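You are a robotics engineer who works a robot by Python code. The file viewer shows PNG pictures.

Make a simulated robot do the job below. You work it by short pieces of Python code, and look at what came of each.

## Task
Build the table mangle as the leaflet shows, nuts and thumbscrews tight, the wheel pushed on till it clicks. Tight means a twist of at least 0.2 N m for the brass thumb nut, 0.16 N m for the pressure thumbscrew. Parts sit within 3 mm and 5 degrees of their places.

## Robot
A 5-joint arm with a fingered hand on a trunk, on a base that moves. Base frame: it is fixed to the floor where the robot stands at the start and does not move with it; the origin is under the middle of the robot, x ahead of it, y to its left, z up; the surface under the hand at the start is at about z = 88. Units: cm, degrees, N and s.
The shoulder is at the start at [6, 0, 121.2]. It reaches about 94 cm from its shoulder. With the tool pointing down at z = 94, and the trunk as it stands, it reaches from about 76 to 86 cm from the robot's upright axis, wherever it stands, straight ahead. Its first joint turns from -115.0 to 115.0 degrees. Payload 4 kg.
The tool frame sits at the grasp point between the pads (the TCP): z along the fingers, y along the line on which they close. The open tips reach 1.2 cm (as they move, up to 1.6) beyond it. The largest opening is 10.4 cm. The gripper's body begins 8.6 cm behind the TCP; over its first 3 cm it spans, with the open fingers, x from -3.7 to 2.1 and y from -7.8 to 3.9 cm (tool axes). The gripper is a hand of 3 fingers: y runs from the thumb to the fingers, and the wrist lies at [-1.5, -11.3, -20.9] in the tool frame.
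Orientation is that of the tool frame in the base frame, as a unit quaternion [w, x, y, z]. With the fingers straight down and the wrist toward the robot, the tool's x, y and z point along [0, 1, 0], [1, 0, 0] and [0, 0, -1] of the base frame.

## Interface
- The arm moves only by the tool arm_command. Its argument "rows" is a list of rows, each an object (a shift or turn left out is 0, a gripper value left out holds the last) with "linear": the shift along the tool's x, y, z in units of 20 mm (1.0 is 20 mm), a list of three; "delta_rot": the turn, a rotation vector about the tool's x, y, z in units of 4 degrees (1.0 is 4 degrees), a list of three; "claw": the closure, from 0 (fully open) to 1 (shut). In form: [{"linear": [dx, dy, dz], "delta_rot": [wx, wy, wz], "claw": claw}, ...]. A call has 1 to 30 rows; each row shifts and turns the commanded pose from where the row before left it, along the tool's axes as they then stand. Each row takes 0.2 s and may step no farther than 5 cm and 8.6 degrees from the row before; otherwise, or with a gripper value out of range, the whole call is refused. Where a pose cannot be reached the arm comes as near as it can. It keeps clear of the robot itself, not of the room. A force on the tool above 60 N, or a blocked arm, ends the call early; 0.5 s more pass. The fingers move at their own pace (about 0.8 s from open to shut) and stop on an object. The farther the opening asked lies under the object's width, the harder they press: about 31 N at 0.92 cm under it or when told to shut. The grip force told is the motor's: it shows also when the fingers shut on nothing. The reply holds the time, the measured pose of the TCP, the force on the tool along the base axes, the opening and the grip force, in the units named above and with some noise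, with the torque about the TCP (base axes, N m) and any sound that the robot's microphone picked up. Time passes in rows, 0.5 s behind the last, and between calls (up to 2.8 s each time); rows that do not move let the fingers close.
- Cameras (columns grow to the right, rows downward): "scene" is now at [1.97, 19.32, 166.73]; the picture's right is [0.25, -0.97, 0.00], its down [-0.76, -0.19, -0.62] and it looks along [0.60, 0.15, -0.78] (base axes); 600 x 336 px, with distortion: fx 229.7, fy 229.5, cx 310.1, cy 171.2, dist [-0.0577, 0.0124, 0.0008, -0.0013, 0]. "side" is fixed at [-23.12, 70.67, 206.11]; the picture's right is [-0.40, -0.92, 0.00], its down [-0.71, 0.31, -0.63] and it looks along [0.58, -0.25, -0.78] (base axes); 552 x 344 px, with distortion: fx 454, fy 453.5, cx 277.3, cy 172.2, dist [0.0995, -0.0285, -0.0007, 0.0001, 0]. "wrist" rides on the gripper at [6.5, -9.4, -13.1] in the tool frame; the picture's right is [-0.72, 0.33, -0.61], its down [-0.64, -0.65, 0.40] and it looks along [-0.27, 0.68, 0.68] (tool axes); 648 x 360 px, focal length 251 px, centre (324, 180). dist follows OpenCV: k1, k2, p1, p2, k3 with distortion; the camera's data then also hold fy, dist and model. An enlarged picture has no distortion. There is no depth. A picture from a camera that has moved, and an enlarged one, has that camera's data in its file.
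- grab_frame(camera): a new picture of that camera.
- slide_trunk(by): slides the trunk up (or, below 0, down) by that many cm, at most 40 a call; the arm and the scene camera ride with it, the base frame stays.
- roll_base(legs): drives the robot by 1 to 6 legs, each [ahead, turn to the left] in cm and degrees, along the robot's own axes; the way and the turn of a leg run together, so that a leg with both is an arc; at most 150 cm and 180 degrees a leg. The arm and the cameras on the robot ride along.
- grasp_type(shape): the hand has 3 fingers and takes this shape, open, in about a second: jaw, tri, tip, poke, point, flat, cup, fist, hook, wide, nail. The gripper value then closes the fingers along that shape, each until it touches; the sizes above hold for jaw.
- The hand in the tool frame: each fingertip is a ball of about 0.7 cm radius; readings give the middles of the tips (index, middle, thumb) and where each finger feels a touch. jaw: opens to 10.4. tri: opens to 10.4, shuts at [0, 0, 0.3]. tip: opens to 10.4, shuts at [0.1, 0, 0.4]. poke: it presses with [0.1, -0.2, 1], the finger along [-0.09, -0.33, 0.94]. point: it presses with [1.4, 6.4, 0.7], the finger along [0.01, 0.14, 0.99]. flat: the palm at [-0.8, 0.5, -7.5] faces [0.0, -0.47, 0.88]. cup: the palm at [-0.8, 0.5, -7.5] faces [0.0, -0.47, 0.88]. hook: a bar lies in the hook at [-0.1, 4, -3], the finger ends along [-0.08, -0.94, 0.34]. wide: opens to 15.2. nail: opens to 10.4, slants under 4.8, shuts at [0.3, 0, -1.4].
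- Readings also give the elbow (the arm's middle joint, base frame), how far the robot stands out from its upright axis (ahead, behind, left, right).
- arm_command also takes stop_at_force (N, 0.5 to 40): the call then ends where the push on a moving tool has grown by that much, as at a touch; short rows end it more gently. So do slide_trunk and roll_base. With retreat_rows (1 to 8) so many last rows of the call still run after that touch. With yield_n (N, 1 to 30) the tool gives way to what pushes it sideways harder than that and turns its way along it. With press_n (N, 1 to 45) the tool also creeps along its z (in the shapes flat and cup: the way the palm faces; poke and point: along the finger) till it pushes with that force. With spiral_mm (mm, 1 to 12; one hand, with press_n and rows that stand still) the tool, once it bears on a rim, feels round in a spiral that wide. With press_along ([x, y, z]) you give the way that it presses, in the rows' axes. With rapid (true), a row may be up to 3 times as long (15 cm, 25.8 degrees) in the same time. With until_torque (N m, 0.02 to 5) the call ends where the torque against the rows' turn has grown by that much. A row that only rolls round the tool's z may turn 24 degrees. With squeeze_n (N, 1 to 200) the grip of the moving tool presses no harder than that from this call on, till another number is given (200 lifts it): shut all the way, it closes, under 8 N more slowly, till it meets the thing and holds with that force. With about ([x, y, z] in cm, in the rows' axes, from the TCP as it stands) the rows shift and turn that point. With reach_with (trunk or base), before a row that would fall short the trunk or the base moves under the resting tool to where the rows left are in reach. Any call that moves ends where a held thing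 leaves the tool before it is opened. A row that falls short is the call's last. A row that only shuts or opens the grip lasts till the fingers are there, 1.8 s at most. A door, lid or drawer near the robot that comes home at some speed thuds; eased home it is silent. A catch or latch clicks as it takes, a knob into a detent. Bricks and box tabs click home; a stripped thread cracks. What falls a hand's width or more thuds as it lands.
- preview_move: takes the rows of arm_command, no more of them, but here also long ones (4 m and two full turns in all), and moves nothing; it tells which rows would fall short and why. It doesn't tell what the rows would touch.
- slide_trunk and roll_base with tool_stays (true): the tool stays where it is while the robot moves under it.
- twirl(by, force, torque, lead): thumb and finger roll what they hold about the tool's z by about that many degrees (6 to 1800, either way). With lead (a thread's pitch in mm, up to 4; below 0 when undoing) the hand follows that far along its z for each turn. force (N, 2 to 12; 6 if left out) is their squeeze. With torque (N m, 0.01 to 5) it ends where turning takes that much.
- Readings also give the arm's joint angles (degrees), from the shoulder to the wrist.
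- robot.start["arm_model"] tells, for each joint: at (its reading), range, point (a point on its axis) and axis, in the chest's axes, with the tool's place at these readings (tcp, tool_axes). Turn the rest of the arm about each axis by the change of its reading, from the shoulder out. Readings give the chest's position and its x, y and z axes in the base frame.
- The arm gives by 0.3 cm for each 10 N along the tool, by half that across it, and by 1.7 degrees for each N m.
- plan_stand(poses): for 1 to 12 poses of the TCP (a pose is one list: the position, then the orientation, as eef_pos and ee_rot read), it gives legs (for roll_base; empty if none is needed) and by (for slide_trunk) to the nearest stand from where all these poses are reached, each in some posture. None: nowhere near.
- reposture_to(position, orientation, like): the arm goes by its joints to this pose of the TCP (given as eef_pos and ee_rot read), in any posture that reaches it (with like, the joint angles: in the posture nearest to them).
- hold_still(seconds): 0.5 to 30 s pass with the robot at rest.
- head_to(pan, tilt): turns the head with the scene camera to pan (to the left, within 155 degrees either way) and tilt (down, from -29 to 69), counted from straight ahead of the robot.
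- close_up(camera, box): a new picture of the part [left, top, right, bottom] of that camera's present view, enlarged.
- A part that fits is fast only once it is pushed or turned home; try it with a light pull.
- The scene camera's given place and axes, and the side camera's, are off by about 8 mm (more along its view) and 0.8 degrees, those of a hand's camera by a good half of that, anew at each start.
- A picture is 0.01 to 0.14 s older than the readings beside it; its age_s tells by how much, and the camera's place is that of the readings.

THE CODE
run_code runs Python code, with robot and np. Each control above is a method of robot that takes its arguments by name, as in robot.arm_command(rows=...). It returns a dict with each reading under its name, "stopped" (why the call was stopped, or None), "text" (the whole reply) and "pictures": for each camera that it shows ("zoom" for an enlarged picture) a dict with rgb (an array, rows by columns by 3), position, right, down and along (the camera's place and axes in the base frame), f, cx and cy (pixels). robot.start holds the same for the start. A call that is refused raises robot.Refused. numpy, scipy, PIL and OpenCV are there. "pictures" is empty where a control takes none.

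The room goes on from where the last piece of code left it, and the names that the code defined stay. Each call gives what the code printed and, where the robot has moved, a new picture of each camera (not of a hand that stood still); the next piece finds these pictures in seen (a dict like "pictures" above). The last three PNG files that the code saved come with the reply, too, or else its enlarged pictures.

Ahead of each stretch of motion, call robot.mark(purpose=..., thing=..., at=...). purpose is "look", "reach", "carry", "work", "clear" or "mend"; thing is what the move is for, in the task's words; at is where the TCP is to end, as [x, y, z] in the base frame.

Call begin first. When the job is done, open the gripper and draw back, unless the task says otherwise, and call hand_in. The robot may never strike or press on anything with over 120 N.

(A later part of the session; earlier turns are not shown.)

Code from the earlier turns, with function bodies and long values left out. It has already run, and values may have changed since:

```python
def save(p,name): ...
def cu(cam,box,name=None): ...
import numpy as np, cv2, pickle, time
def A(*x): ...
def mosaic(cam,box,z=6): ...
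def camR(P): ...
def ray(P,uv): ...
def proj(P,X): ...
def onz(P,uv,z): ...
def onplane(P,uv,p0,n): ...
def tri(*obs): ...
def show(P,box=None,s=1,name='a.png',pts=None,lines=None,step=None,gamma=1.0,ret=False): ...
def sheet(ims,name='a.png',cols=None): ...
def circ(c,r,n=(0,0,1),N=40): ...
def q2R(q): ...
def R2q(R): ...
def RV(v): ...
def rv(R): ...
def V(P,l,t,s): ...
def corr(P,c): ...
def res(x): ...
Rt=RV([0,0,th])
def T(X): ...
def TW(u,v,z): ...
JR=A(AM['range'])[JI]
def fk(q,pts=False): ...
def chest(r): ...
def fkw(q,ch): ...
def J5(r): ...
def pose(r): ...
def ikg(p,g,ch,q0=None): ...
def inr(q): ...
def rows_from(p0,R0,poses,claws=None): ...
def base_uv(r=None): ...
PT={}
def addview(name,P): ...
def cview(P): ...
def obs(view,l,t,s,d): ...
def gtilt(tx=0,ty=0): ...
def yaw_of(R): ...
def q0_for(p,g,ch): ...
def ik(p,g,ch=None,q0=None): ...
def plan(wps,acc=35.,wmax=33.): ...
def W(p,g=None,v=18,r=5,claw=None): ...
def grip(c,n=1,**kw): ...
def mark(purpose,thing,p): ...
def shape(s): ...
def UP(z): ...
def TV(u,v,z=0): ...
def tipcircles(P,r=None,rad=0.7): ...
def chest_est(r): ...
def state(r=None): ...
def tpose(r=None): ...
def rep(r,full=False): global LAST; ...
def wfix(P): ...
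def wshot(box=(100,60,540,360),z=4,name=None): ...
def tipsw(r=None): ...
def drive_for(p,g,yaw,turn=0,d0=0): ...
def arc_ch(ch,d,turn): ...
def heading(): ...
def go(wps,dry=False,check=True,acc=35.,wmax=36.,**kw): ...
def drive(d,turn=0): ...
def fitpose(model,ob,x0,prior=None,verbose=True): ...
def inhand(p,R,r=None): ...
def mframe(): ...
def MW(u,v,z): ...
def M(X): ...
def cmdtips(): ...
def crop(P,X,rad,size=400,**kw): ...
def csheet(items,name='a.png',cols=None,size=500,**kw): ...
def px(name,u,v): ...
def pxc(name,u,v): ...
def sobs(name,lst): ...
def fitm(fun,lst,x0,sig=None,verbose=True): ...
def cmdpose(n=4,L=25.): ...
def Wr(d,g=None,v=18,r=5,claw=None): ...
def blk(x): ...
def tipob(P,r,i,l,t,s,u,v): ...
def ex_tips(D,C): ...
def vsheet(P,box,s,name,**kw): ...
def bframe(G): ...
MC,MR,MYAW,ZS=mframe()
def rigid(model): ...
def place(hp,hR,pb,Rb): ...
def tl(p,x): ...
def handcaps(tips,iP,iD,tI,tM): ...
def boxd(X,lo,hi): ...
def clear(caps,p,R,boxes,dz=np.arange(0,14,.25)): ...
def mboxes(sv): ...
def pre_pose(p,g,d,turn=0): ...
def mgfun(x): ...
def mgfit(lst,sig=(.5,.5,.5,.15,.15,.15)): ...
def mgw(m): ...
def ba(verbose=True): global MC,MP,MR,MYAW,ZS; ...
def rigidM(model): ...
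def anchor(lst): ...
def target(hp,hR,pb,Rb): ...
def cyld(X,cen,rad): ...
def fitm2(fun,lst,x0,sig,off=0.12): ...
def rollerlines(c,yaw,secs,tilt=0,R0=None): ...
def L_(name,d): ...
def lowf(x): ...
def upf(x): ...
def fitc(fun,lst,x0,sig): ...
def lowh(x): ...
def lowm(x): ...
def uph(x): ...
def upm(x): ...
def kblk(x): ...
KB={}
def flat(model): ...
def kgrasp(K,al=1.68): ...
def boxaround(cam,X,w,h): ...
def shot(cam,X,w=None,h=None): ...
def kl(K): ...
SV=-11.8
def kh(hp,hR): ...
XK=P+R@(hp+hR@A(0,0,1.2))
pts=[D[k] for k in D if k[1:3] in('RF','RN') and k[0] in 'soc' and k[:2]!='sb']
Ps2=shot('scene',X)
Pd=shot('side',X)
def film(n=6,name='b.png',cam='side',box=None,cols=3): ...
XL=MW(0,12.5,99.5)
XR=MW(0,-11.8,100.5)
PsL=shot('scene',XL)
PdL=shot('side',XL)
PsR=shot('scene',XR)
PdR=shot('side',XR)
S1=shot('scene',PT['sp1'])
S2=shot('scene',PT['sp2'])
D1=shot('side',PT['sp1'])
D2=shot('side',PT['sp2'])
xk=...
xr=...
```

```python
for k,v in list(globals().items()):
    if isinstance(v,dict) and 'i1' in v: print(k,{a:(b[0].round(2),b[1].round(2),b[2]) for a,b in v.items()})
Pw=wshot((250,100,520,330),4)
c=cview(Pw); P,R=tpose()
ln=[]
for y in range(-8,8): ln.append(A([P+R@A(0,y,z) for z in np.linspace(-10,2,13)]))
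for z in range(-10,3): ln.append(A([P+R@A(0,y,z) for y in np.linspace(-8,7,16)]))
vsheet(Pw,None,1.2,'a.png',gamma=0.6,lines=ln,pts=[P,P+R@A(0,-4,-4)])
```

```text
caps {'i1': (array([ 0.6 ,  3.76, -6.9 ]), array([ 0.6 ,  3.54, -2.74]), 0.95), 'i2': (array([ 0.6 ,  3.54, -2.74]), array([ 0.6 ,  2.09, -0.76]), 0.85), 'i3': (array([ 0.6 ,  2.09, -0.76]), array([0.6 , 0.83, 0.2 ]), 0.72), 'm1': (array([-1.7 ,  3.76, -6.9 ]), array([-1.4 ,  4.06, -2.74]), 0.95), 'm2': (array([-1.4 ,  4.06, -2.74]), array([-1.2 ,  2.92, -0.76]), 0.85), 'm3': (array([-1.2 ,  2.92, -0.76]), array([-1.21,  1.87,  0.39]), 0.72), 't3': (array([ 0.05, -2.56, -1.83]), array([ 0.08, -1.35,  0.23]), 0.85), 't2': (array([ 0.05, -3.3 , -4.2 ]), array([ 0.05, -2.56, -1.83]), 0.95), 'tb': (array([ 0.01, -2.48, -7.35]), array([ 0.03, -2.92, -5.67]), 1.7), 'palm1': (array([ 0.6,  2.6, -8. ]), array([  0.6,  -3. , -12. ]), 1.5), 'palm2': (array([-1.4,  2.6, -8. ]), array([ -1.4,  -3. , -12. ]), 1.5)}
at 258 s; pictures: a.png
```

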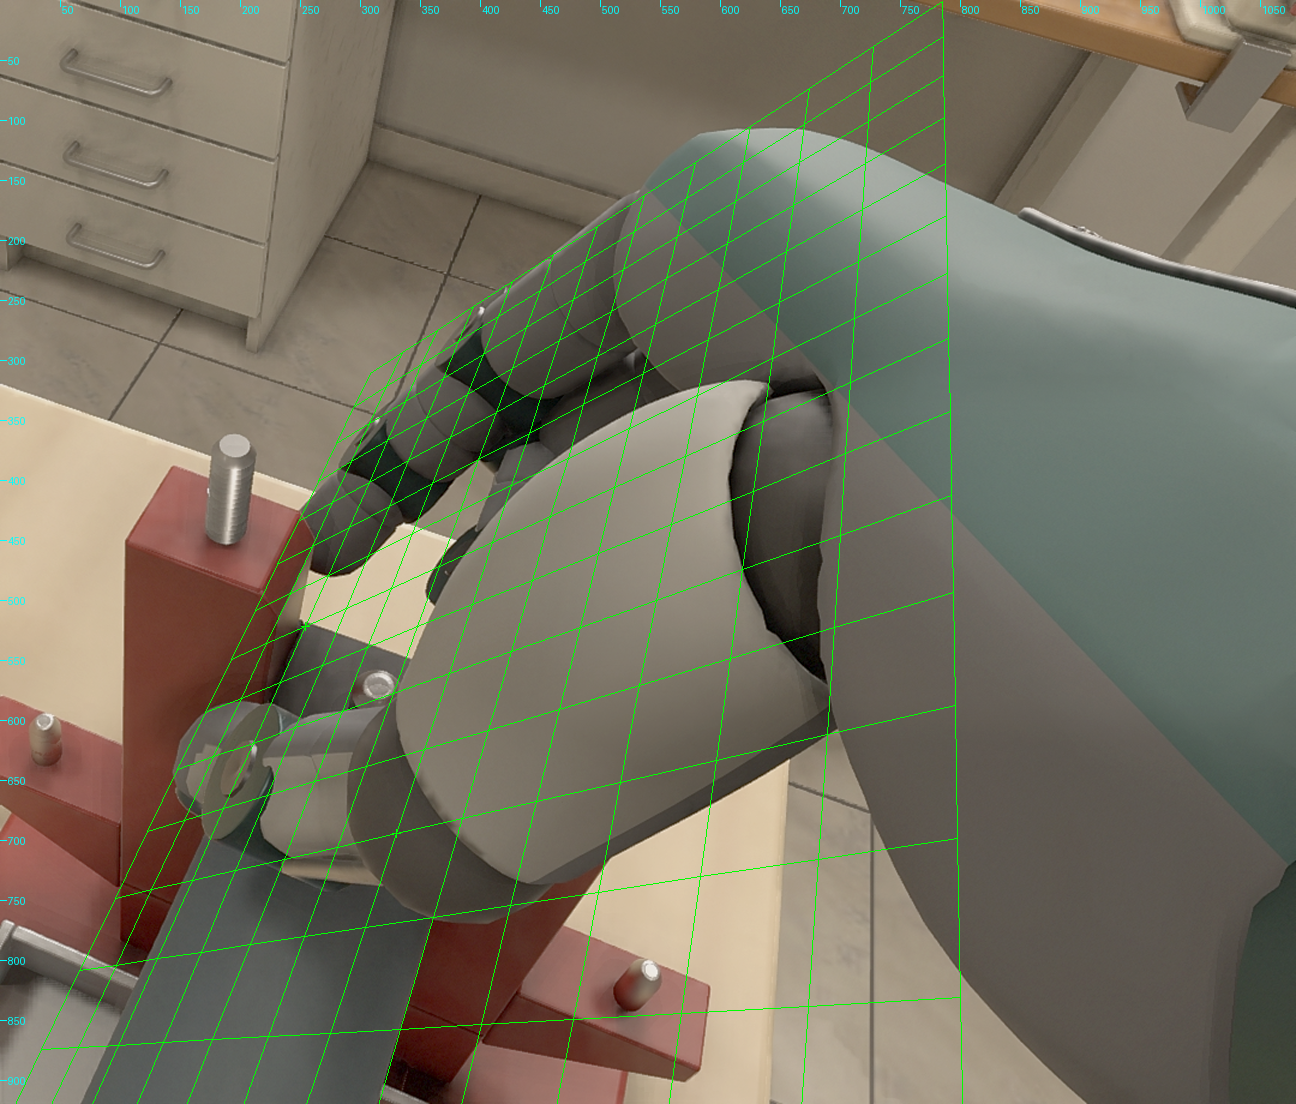

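```python
GS=gtilt(0,-9); TIPM=A(0.05,-0.07,0.33)
def tcp_for(X,g,off=TIPM,ch=None):
    p=A(X)
    for i in range(2): q,e,R=ik(p,g,ch); p=A(X)-R@off
    return p
pS=tcp_for(PT['sp1']-UP(0.6),GS); print(T(pS))
P0=cmdpose()[0]
mark('reach','first blue spring',pS)
wp=[W(P0+MR@A(0.3,0,7.5),v=12,r=3),W(TW(67,-8,112),GS,v=30,r=10),W(pS+UP(9),GS,v=30,r=7,claw=0.7),W(pS+UP(2),GS,v=14,r=1.5),W(pS,GS,v=4)]
go(wp)
XK=PT['sp1']
Pw=wshot((230,160,420,340),5); Ps2=shot('scene',XK); Pd=shot('side',XK)
csheet([(Pw,XK,3.2),(Ps2,XK,4),(Pd,XK,4)],'a.png',cols=3,size=600,gamma=0.7,lines=[circ(XK,.87)],pts=list(tipsw()))
print([T(t) for t in tipsw()])
```

```text
[66.59 31.31 90.79]
Traceback (most recent call last):
  File "code134", line 10, in <module>
    go(wp)
    ~~^^^^
Refused: row 10 steps farther than a row can; nothing moved
at 258 s; pictures: scene, wrist, side
```

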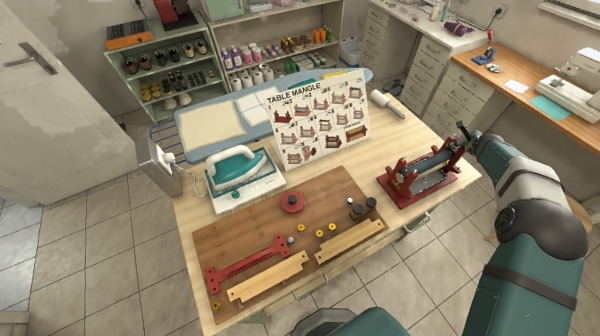

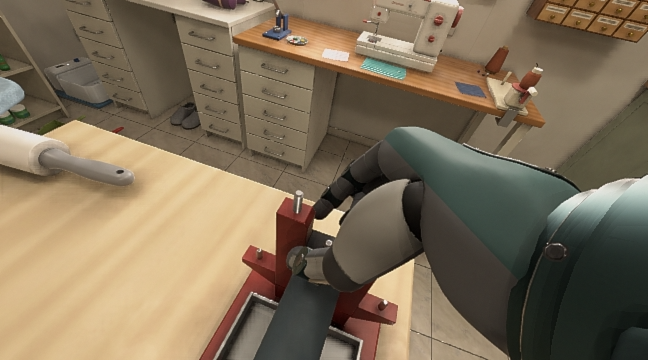

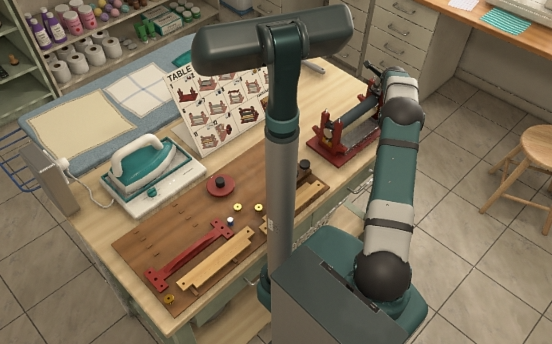

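```python
wp=[W(P0+MR@A(0.3,0,7.5),v=12,r=3),W(TW(67,-8,112),GS,v=23,r=10),W(pS+UP(9),GS,v=23,r=7,claw=0.7),W(pS+UP(2),GS,v=14,r=1.5),W(pS,GS,v=4)]
go(wp)
XK=PT['sp1']
Pw=wshot((230,160,420,340),5); Ps2=shot('scene',XK); Pd=shot('side',XK)
csheet([(Pw,XK,3.2),(Ps2,XK,4),(Pd,XK,4)],'a.png',cols=3,size=600,gamma=0.7,lines=[circ(XK,.87)],pts=list(tipsw()))
print([T(t) for t in tipsw()])
```

```text
t=263.0 tcp=[66.57 31.34 91.07] F=[-0.6, -0.2, 0.1] T=[0.0, 0.02, 0.0] w=2.95 g=0.0 q=[-89.9  39.  128.  -24.9  14.8] stop=None
   err [-0.02  0.03  0.28] yaw -11.61 g [-0.157  0.001  0.988]
[array([68.78, 30.88, 90.66]), array([65.84, 29.8 , 95.58]), array([64.34, 31.8 , 90.75])]
at 263 s; pictures: scene, wrist, side, a.png
```

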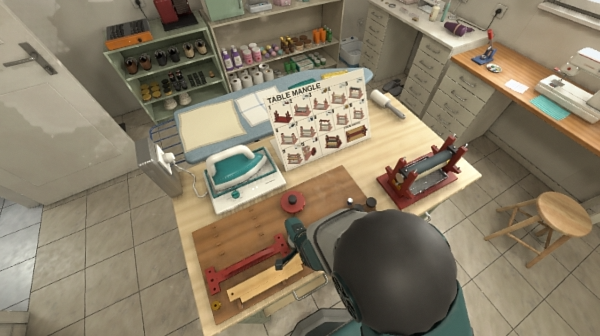

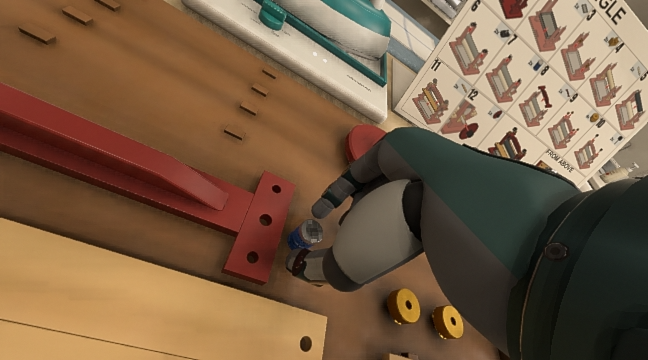

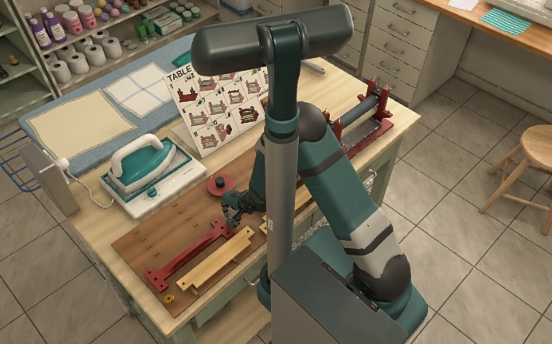

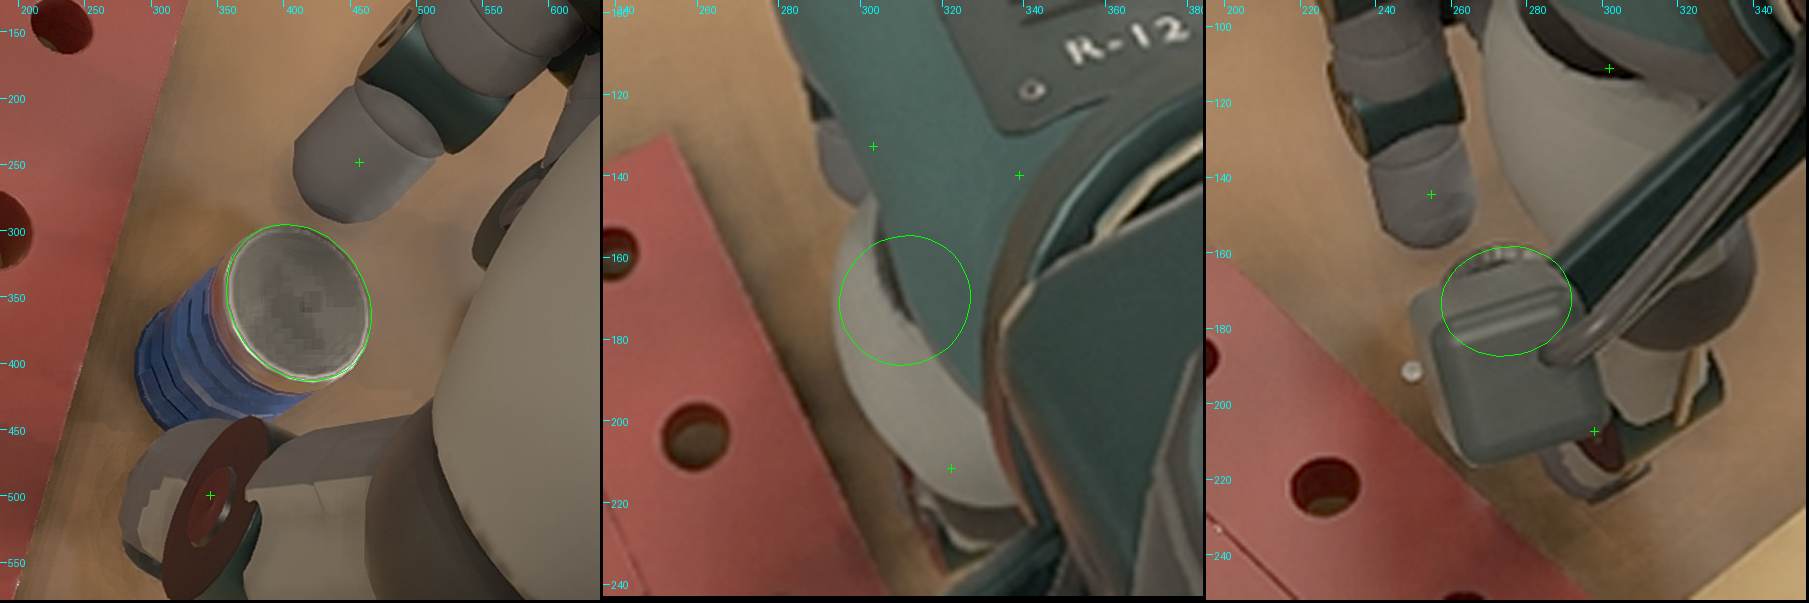

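```python
Wbr=wshot((0,40,330,360),3.5,name='Wbr1')
go([Wr(UP(-0.15),v=2,claw=0.78)],squeeze_n=10)
grip(1.0,2,squeeze_n=10)
Pw=wshot((230,160,420,340),5)
csheet([(Pw,XK,3.0)],'a.png',size=700,gamma=0.7,lines=[circ(XK,.87),circ(XK-UP(2.35),.85)],pts=list(tipsw()))
print([T(t) for t in tipsw()])
```

```text
t=263.7 tcp=[66.58 31.35 90.85] F=[-0.7, -0.3, 0.6] T=[0.02, 0.01, 0.02] w=2.51 g=0.1 q=[-89.9  39.4 127.9 -25.2  14.8] stop=None
   err [-0.02 -0.05  0.05] yaw -11.61 g [-0.157  0.001  0.988]
t=264.9 tcp=[66.58 31.35 90.85] F=[-0.04, 0.18, 0.22] T=[0.02, 0.01, -0.01] w=1.44 g=10.2 q=[-89.9  39.4 127.9 -25.2  14.8] stop=None
   | touch: [[0.06, 0.83, 0.32], -, [0.1, -0.93, 0.31]]
[array([67.84, 31.31, 90.47]), array([65.86, 29.81, 95.76]), array([65.19, 31.76, 90.57])]
at 265 s; pictures: scene, wrist, side, a.png
```

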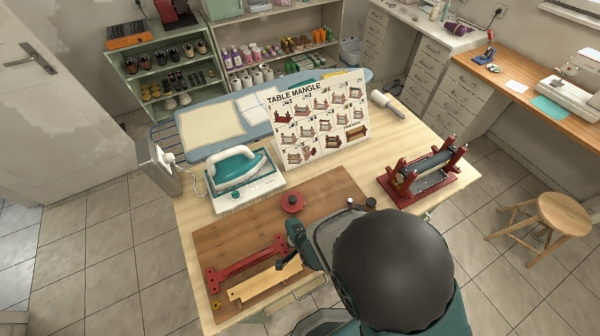

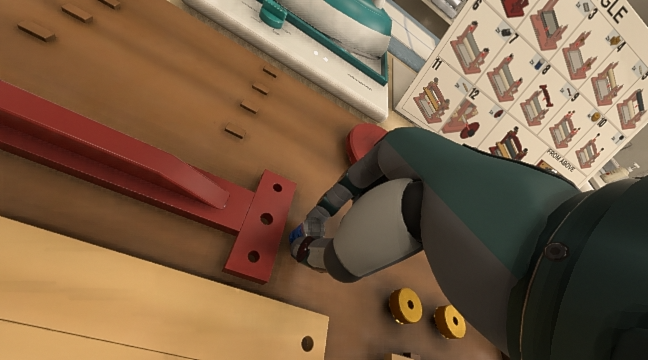

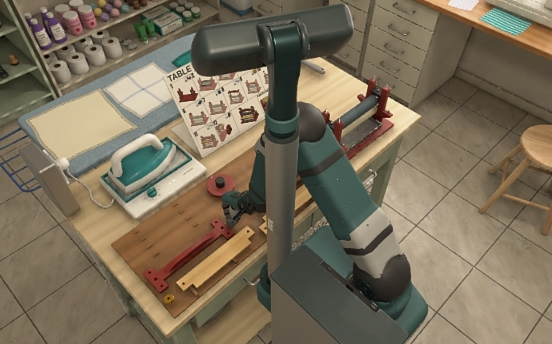

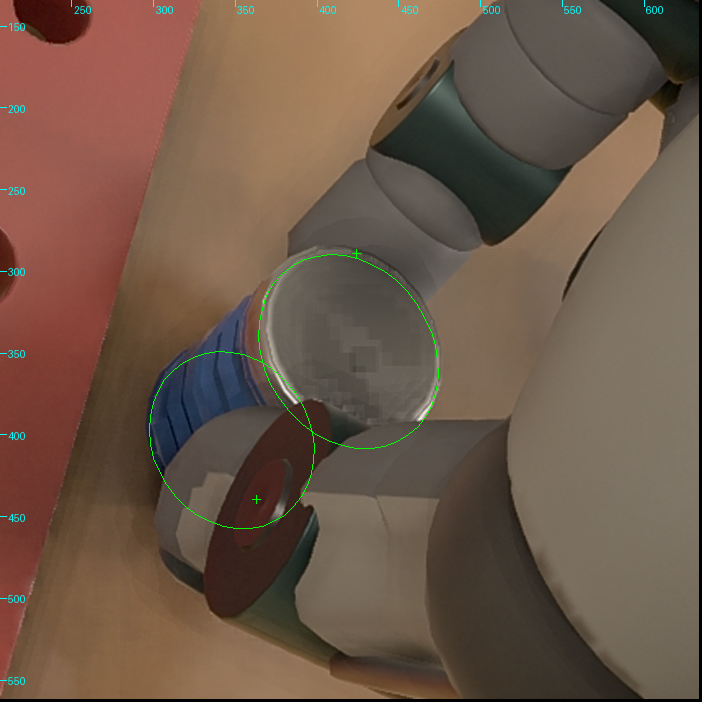

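```python
P,R=tpose(); hs,hsR=inhand(PT['sp1']-UP(2.35)+R[:,1]*0.04,Rt); print(hs)
XR=MW(0,-11.8,101.5)
PsR=shot('scene',XR); PdR=shot('side',XR)
def km(x):
    D=rigidM(KB)(A(x)); return [A([D[k] for k in ('LF','RF','RN','LN','LF')]),A([D[k] for k in ('LF','LFb','LNb','LN')]),circ(D['P'],0.25)]
csheet([(PsR,XR,5.5),(PdR,XR,5.5)],'a.png',cols=2,size=800,gamma=0.65,lines=km([0,-11.8,100.15,0,0,0]))
```

```text
[-0.268 -0.011  2.109]
at 265 s; pictures: a.png
```

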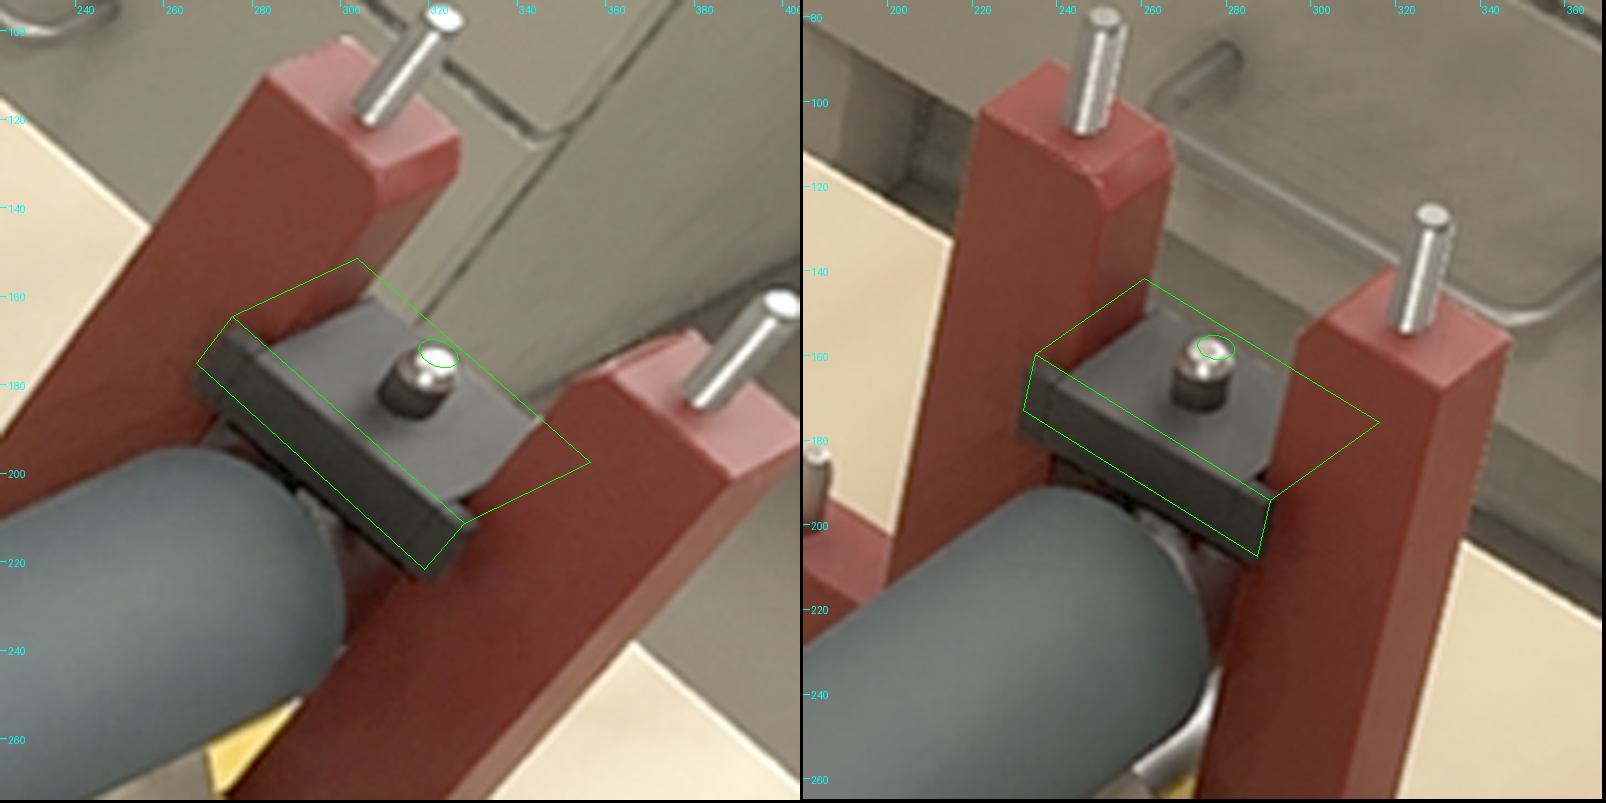

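```python
anchor([('a.png','sRF',444,19),('a.png','sRN',781,303),('a.png','oRFl',264,77),('a.png','oRFr',347,35),('a.png','oRNl',735,480),('a.png','cRFr',461,138),('a.png','sRF',1105,17),('a.png','sRN',1433,215),('a.png','oRFl',981,109),('a.png','oRFr',1052,59),('a.png','oRNl',1443,390),('a.png','oRNr',1511,340)])
xr=fitm(rigidM(KB),L_('a.png',{'LF':[(226,336),(1028,376)],'LFb':[(191,381),(1019,430)],'LN':[(464,538),(1266,510)],'LNb':[(428,582),(1256,562)],'RFw':[(372,300),(1155,311)],'P':[(437,357),(1208,348)]}),[0,-11.8,100.1,0,0,0],sig=[.3,.3,.5,5,5,5])
print(M(rigidM(KB)(xr)['P']))
csheet([(PsR,XR,3.5),(PdR,XR,3.5)],'b.png',cols=2,size=800,gamma=0.5,lines=km(xr))
```

```text
anchor scene shift(M) [0.05 0.01 0.  ] [ 0.03 -0.03 -0.02] res [-0.2  0.3  0.1  0.4  0.1 -0.5  0.1  0.4 -0.5 -0.3  0.2 -0.6]
anchor side shift(M) [ 0. -0.  0.] [ 0. -0. -0.] res [-0.1  0.6 -0.   0.4 -0.2 -0.2 -0.  -0.1 -0.2 -0.2  0.5 -0.5]
fit [  0.02 -11.75  99.96   0.18   1.42   1.86] res [-0.3 -0.1 -0.4 -1.2 -0.3  0.7 -0.8 -0.5  0.6 -0.9  0.5 -0.8  0.1 -0.   0.2  0.3  0.5 -0.4  1.2 -0.4 -1.1  2.2 -0.2  2. ]
[  0.08 -11.76 102.29]
at 265 s; pictures: b.png
```

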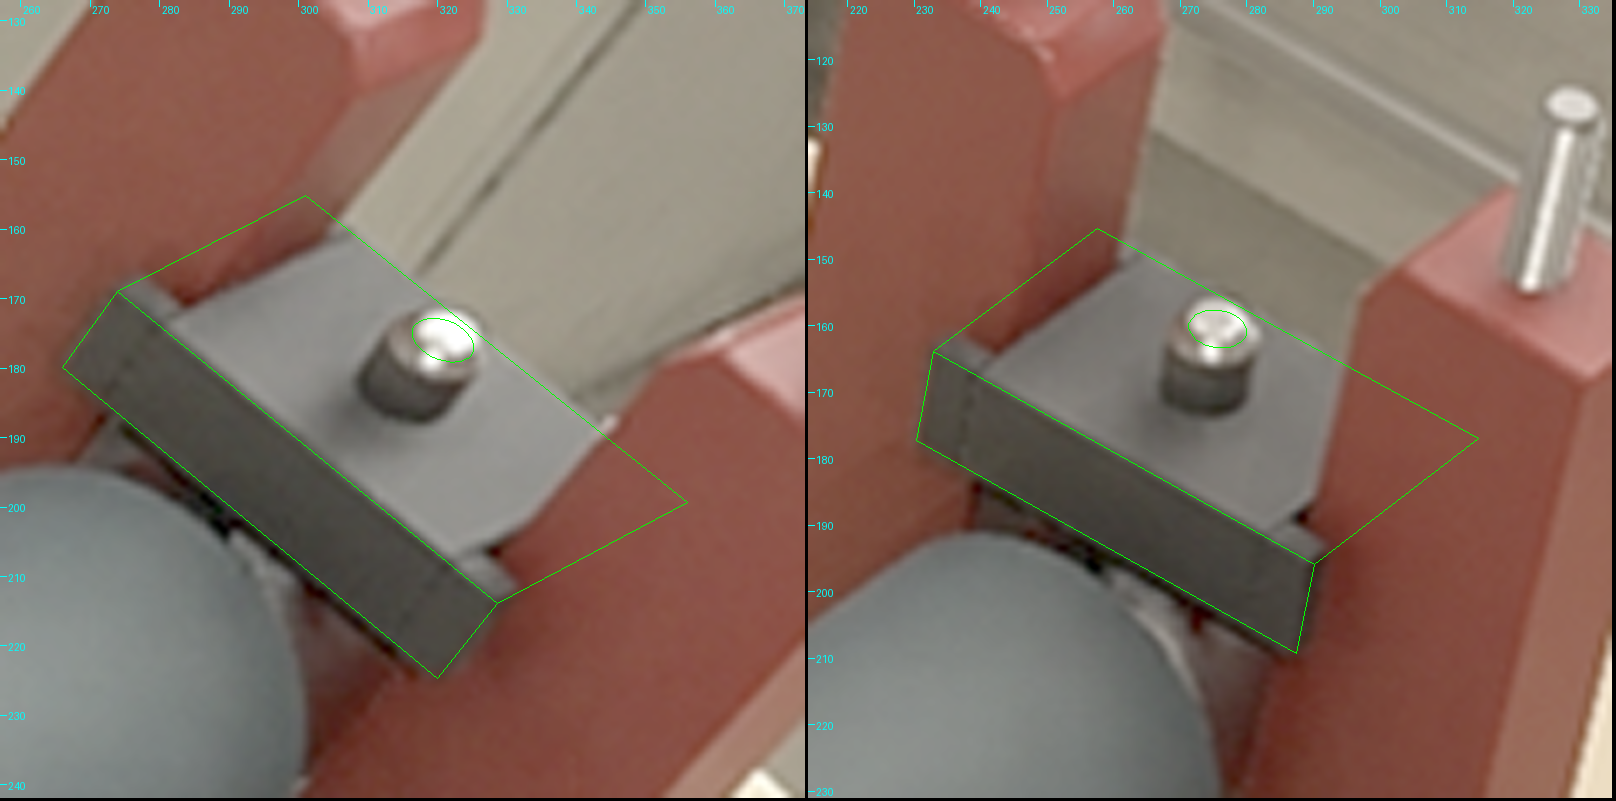

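```python
PEG=MW(0.06,-11.78,101.7)
pH=tcp_for(PEG+UP(1.5)-MR@A(0.05,0,0),GS,hs); print(M(pH))
mark('carry','first blue spring',pH-UP(1.5))
P0=cmdpose()[0]
go([W(P0+UP(8),v=14,r=5),W(TW(66.5,0,112),v=23,r=10),W(pH+UP(6.5),v=23,r=5),W(pH+UP(1.5),v=10,r=1),W(pH,v=4)])
def sl(h=None):
    P,R=tpose(); b=P+R@(hs if h is None else h); n=R@hsR[:,2]; return [circ(b,.85,n),circ(b+n*2.35,.87,n)]
X=PEG+UP(2)
Pw=wshot((230,140,440,350),5); Ps2=shot('scene',X); Pd=shot('side',X)
csheet([(Pw,X,4),(Ps2,X,4.5),(Pd,X,4.5)],'a.png',cols=3,size=640,gamma=0.6,lines=sl()+[circ(PEG+UP(.7),.25)],pts=pts)
```

```text
[ -0.05 -11.82 105.32]
t=270.0 tcp=[ 65.44 -35.88 105.37] F=[0.1, -0.8, -0.8] T=[0.02, 0.01, 0.0] w=1.39 g=10.5 q=[-33.9  65.9  39.6  36.4  14.9] stop=None
   | touch: [[0.12, 0.85, 0.4], -, [0.07, -0.84, 0.37]]
   err [-0.06  0.08  0.04] yaw -67.68 g [-0.159 -0.002  0.987]
at 270 s; pictures: scene, wrist, side, a.png
```

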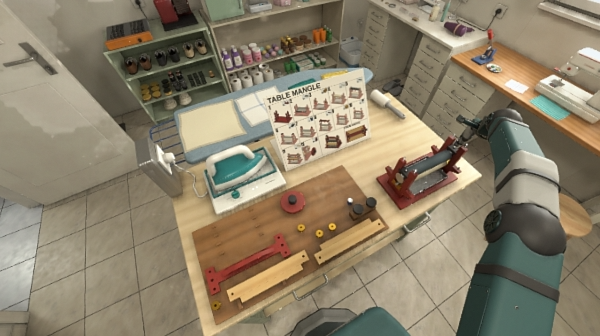

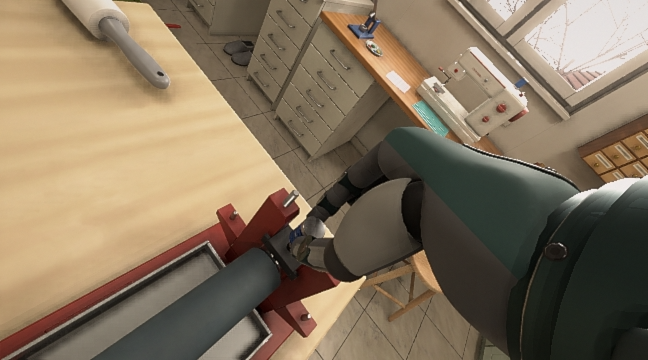

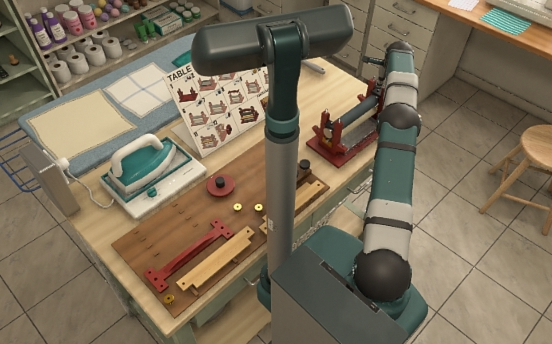

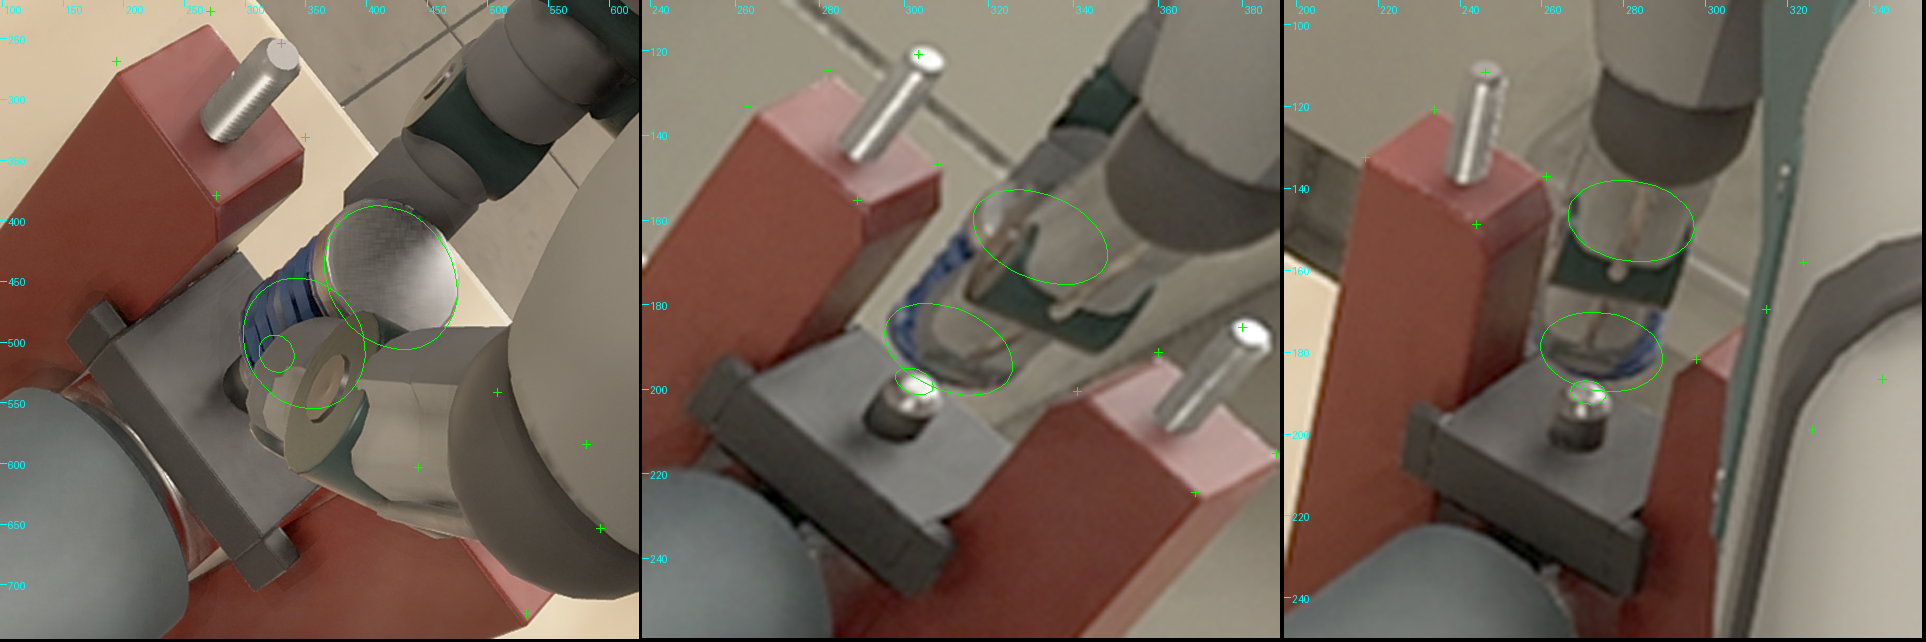

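```python
go([Wr(MR@A(0.07,0.0,-1.62),v=2)],stop_at_force=4)
print(M(tpose()[0]+tpose()[1]@hs))
X=PEG+UP(1.2)
Pw=wshot((230,140,440,350),5); Ps2=shot('scene',X); Pd=shot('side',X)
csheet([(Pw,X,3.5),(Ps2,X,4.5),(Pd,X,4.5)],'a.png',cols=3,size=640,gamma=0.6,lines=sl())
```

```text
t=271.4 tcp=[ 65.45 -35.89 103.77] F=[-0.2, 0.4, 0.3] T=[0.0, 0.02, 0.0] w=1.39 g=9.5 q=[-33.9  67.   40.1  34.8  14.9] stop=None
   | touch: [[0.14, 0.74, 0.24], -, [0.11, -0.79, 0.31]]
   err [-0.07  0.01  0.01] yaw -67.68 g [-0.159 -0.003  0.987]
[ -0.04 -11.72 101.65]
at 275 s; pictures: scene, wrist, side, a.png
```

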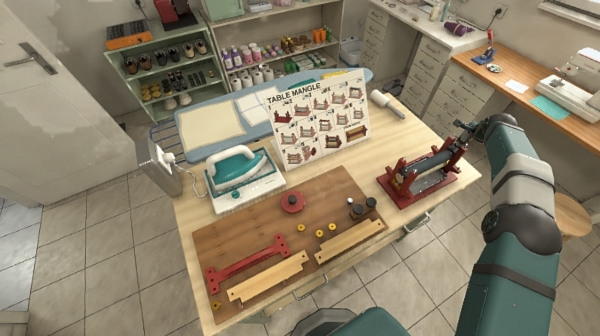

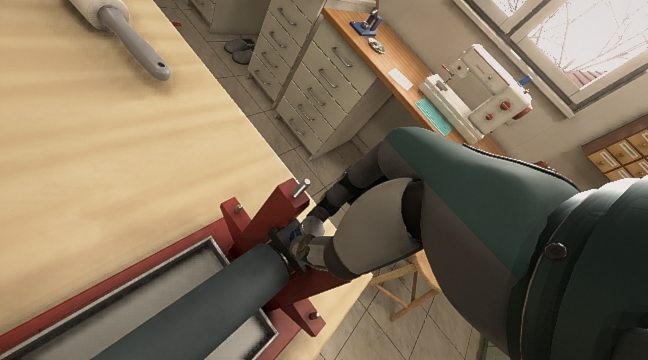

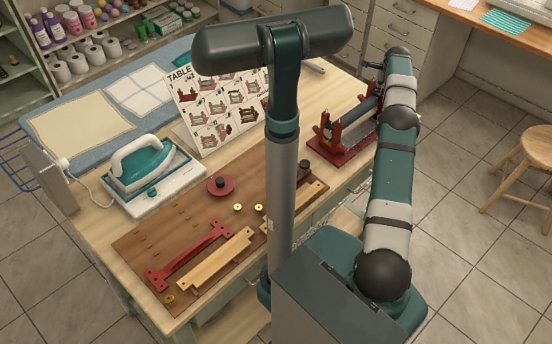

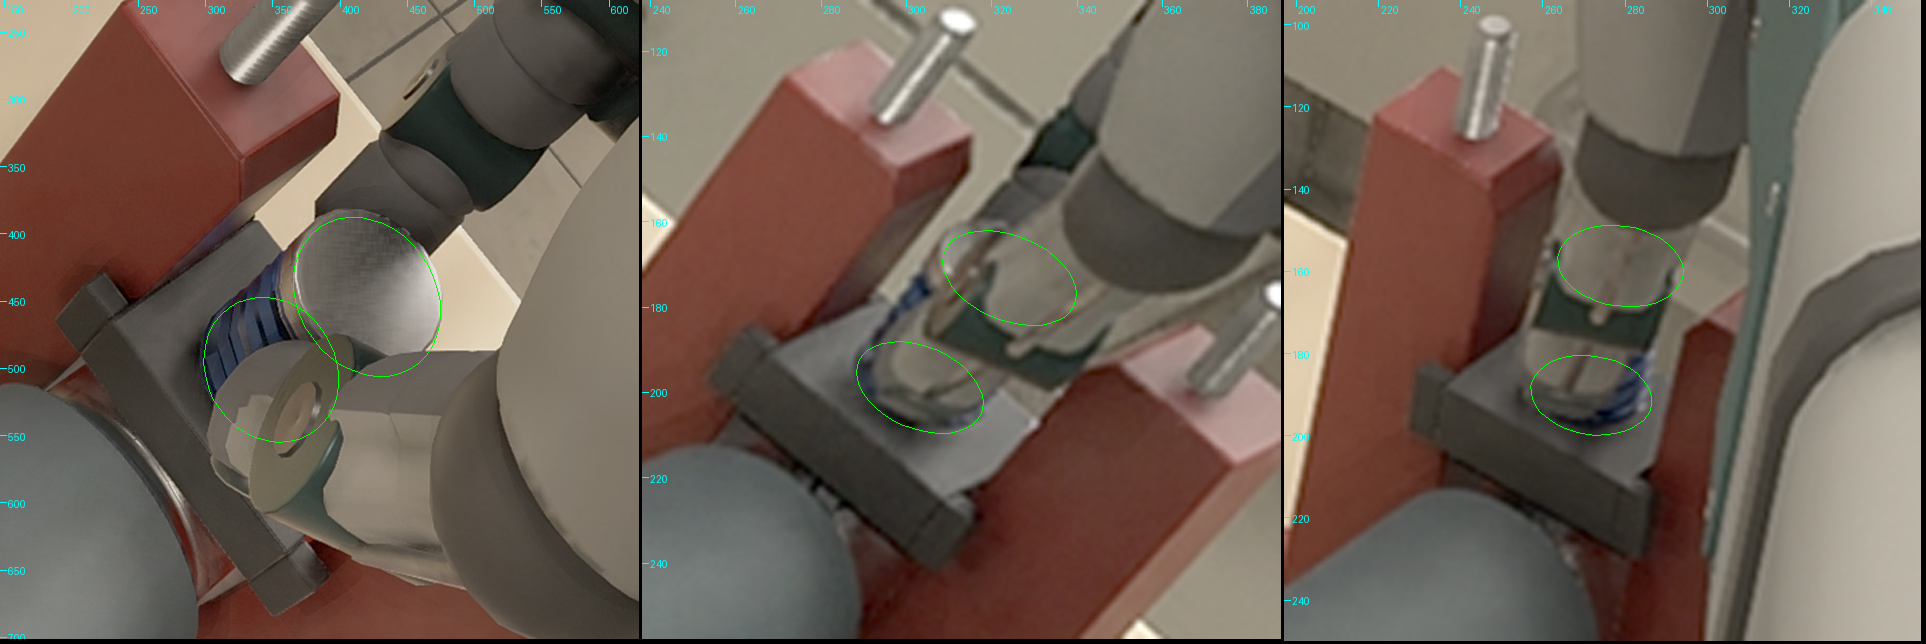

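```python
def tipcaps(w):
    h=w/2+0.7; e=h-1.35
    tT=A(0,-h-0.05,0.3); tI=A(0.05,-2.56-0.8*e,-1.83); tM=A(0.05,-3.3-0.5*e,-4.2); tB=A(0,-2.2,-8.4)
    iT=A(0.08,h-0.15,0.3); iD=A(0.2,h+1.0,-0.8); iP=A(0.35,3.54+0.6*(h-0.83),-2.8); iM=A(0.6,3.76,-6.9)
    mT=A(-0.82,-0.45,-5.4); mD=A(-1.1,0.2,-3.0); mP=A(-1.4,2.6,-2.7); mM=A(-1.7,3.76,-6.9)
    return {'i1':(iM,iP,.95),'i2':(iP,iD,.85),'i3':(iD,iT,.72),'m1':(mM,mP,.95),'m2':(mP,mD,.85),'m3':(mD,mT,.75),'t3':(tI,tT,.85),'t2':(tM,tI,.95),'tb':(tB*.75+tM*.25,tB*.35+tM*.65,1.7)}
def cclear(caps,p,R,cyls):
    out={}
    for n,(c,rad) in cyls.items():
        ds={k:cyld(p+(a+(b-a)*np.linspace(0,1,12)[:,None])@R.T,c,rad).min()-r for k,(a,b,r) in caps.items()}; k=min(ds,key=ds.get); out[n]=(k,round(float(ds[k]),2))
    return out
def mbox2(sv): 
    b=mboxes(sv); b['studF']=((2.5,sv-.3,104),(3.1,sv+.3,106.4)); return b
print({k:T(v) for k,v in PT.items() if k[:2] in('ts','br') or k[0]=='n'})
ch0=state()[3]
for cv in (52,55,58):
    c=arc_ch(ch0,T(ch0[0])[1]-cv,0)
    for tau in (9,12,14):
        g=gtilt(0,-tau); p=tcp_for(PT['sp2']-UP(.55),g,ch=c); q,e,R=ik(p,g,c)
        p2=tcp_for(MW(0,11.8,103.5),g,ch=c); q2,e2,R2=ik(p2,g,c); cl=clear(tipcaps(2.4),p2,R2,mbox2(11.8)); k=min(cl,key=lambda k:cl[k][1])
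        print(cv,tau,round(yaw_of(R)),cclear(tipcaps(2.7),p,R,{'ts1':(TW(64.4,6.8,94.5),1.85)}),round(yaw_of(R2)),q2.round(),k,cl[k])
```

```text
{'brLF': array([69.39, 58.2 , 89.78]), 'brLM': array([66.6 , 58.17, 89.78]), 'brLN': array([63.79, 58.15, 89.78]), 'brRF': array([69.5 , 34.57, 89.78]), 'brRM': array([66.7 , 34.56, 89.78]), 'brRN': array([63.9 , 34.55, 89.78]), 'n1': array([59.27, 58.93, 90.32]), 'n2': array([68.96, 26.43, 90.33]), 'n3': array([64.26, 21.84, 90.33]), 'n4': array([64.29, 16.85, 90.33]), 'ts1': array([64.35,  6.83, 94.58]), 'ts2': array([64.39,  1.32, 94.58])}
52 9 -52 {'ts1': ('t2', 0.17)} -65 [-37.  55.  63.  24.  15.] t3 ('postN', 0.31, None)
52 12 -56 {'ts1': ('t2', 0.18)} -68 [-37.  55.  64.  22.  19.] m2 ('studN', 0.29, None)
52 14 -58 {'ts1': ('t2', 0.18)} -71 [-37.  54.  66.  21.  23.] m2 ('studN', 0.15, None)
55 9 -54 {'ts1': ('t2', 0.28)} -66 [-36.  60.  53.  29.  15.] t3 ('postN', 0.35, None)
55 12 -58 {'ts1': ('t2', 0.29)} -70 [-35.  60.  55.  27.  19.] m2 ('studN', 0.25, None)
55 14 -60 {'ts1': ('t2', 0.3)} -72 [-35.  59.  56.  26.  23.] m2 ('studN', 0.11, None)
58 9 -56 {'ts1': ('t2', 0.39)} -67 [-34.  68.  39.  36.  15.] t3 ('postN', 0.39, None)
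58 12 -60 {'ts1': ('t2', 0.41)} -71 [-34.  66.  42.  33.  19.] m2 ('studN', 0.21, None)
58 14 -62 {'ts1': ('tb', 0.34)} -73 [-34.  65.  44.  31.  23.] m2 ('studN', 0.07, None)
at 275 s; pictures: none, as the robot has not moved
```

```python
GS=gtilt(0,-10); d=T(ch0[0])[1]-57.0; c=arc_ch(ch0,d,0)
pS=tcp_for(PT['sp2']-UP(0.6),GS,ch=c); pp=pre_pose(pS+UP(19.5),GS,d); print(T(pp))
mark('clear','first blue spring',MW(0,SV,110))
grip(0.76,1)
P0=cmdpose()[0]
go([W(P0+UP(7.0),v=10,r=3),W(pp,GS,v=23,claw=0.73)])
mark('reach','second blue spring',pS)
drive(d)
XR=MW(0,-11.8,102.5)
PsR=shot('scene',XR); PdR=shot('side',XR); Pw=wshot((230,140,470,360),4.5)
XK=PT['sp2']; Ps2=shot('scene',XK)
ln=[circ(MW(0,-11.8,101.72),.85),circ(MW(0,-11.8,104.07),.87),circ(XK,.87)]
csheet([(PsR,XR,5),(PdR,XR,5),(Ps2,XK,5)],'a.png',cols=3,size=600,gamma=0.65,lines=ln)
```

```text
[ 69.59 -16.21 110.29]
t=276.3 tcp=[ 65.45 -35.89 103.77] F=[0.16, 0.01, -0.2] T=[0.01, 0.01, 0.0] w=2.58 g=0.0 q=[-33.9  67.   40.1  34.8  14.9] stop=None
t=279.2 tcp=[ 69.56 -16.15 110.39] F=[0.6, -0.2, -0.3] T=[0.0, 0.01, -0.07] w=2.79 g=0.1 q=[-46.2  37.1  84.3  20.4  16.4] stop=None
   err [-0.03  0.05  0.1 ] yaw -56.57 g [-0.175 -0.001  0.985]
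t=281.0 tcp=[ 69.38   6.03 110.39] F=[0.3, -0.6, -0.5] T=[0.01, 0.04, 0.01] w=2.79 g=0.1 q=[-46.1  37.1  84.2  20.6  16.3] stop=None
   base [ 18.56  57.12 121.2 ] -89.75
at 281 s; pictures: scene, wrist, side, a.png
```

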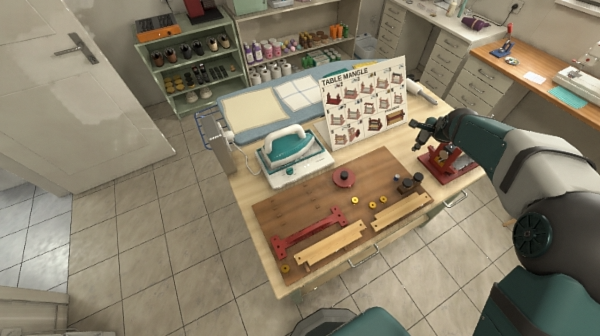

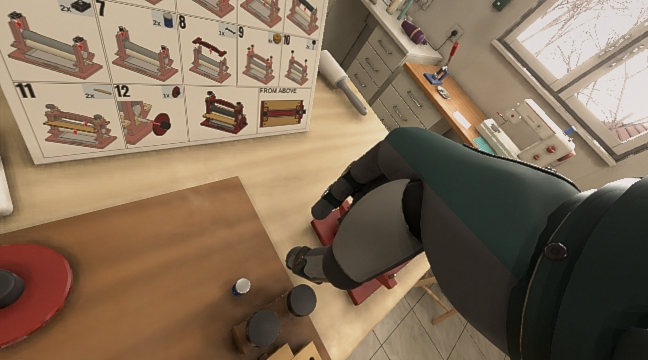

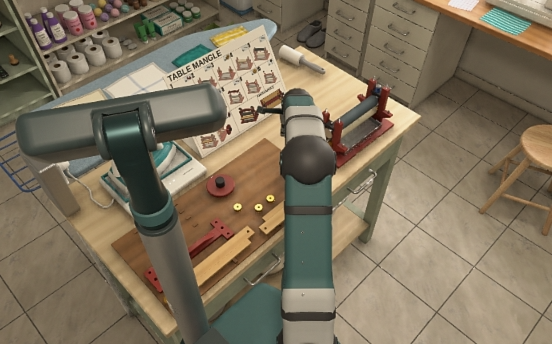

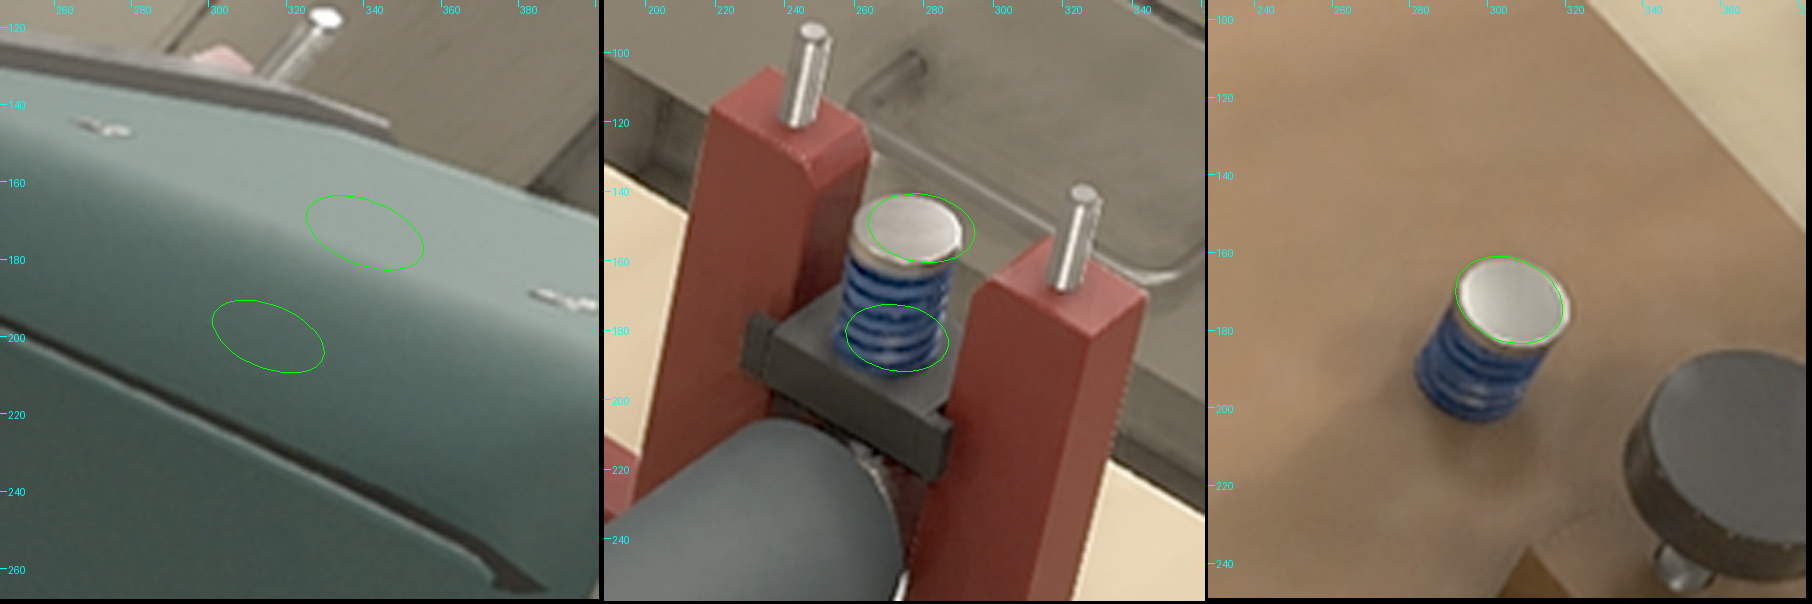

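```python
pS=tcp_for(PT['sp2']-UP(0.62),GS)
go([W(pS+UP(5),v=20,r=2),W(pS+UP(1.5),v=8,r=1),W(pS,v=4)])
Pw=wshot((230,160,420,360),5); Ps2=shot('scene',XK)
csheet([(Pw,XK,3.2),(Ps2,XK,6)],'a.png',cols=2,size=700,gamma=0.7,lines=[circ(XK,.87)],pts=list(tipsw()))
print([T(t) for t in tipsw()])
```

```text
t=283.4 tcp=[69.5   5.9  90.88] F=[-0.3, -1.5, 0.0] T=[0.01, -0.02, 0.0] w=2.79 g=0.0 q=[-46.1  57.3  83.6   1.   16.3] stop=None
   err [ 0.01 -0.06  0.11] yaw -56.62 g [-0.173  0.001  0.985]
[array([70.73,  4.26, 90.54]), array([67.89,  5.28, 95.38]), array([68.34,  7.75, 90.58])]
at 283 s; pictures: scene, wrist, side, a.png
```

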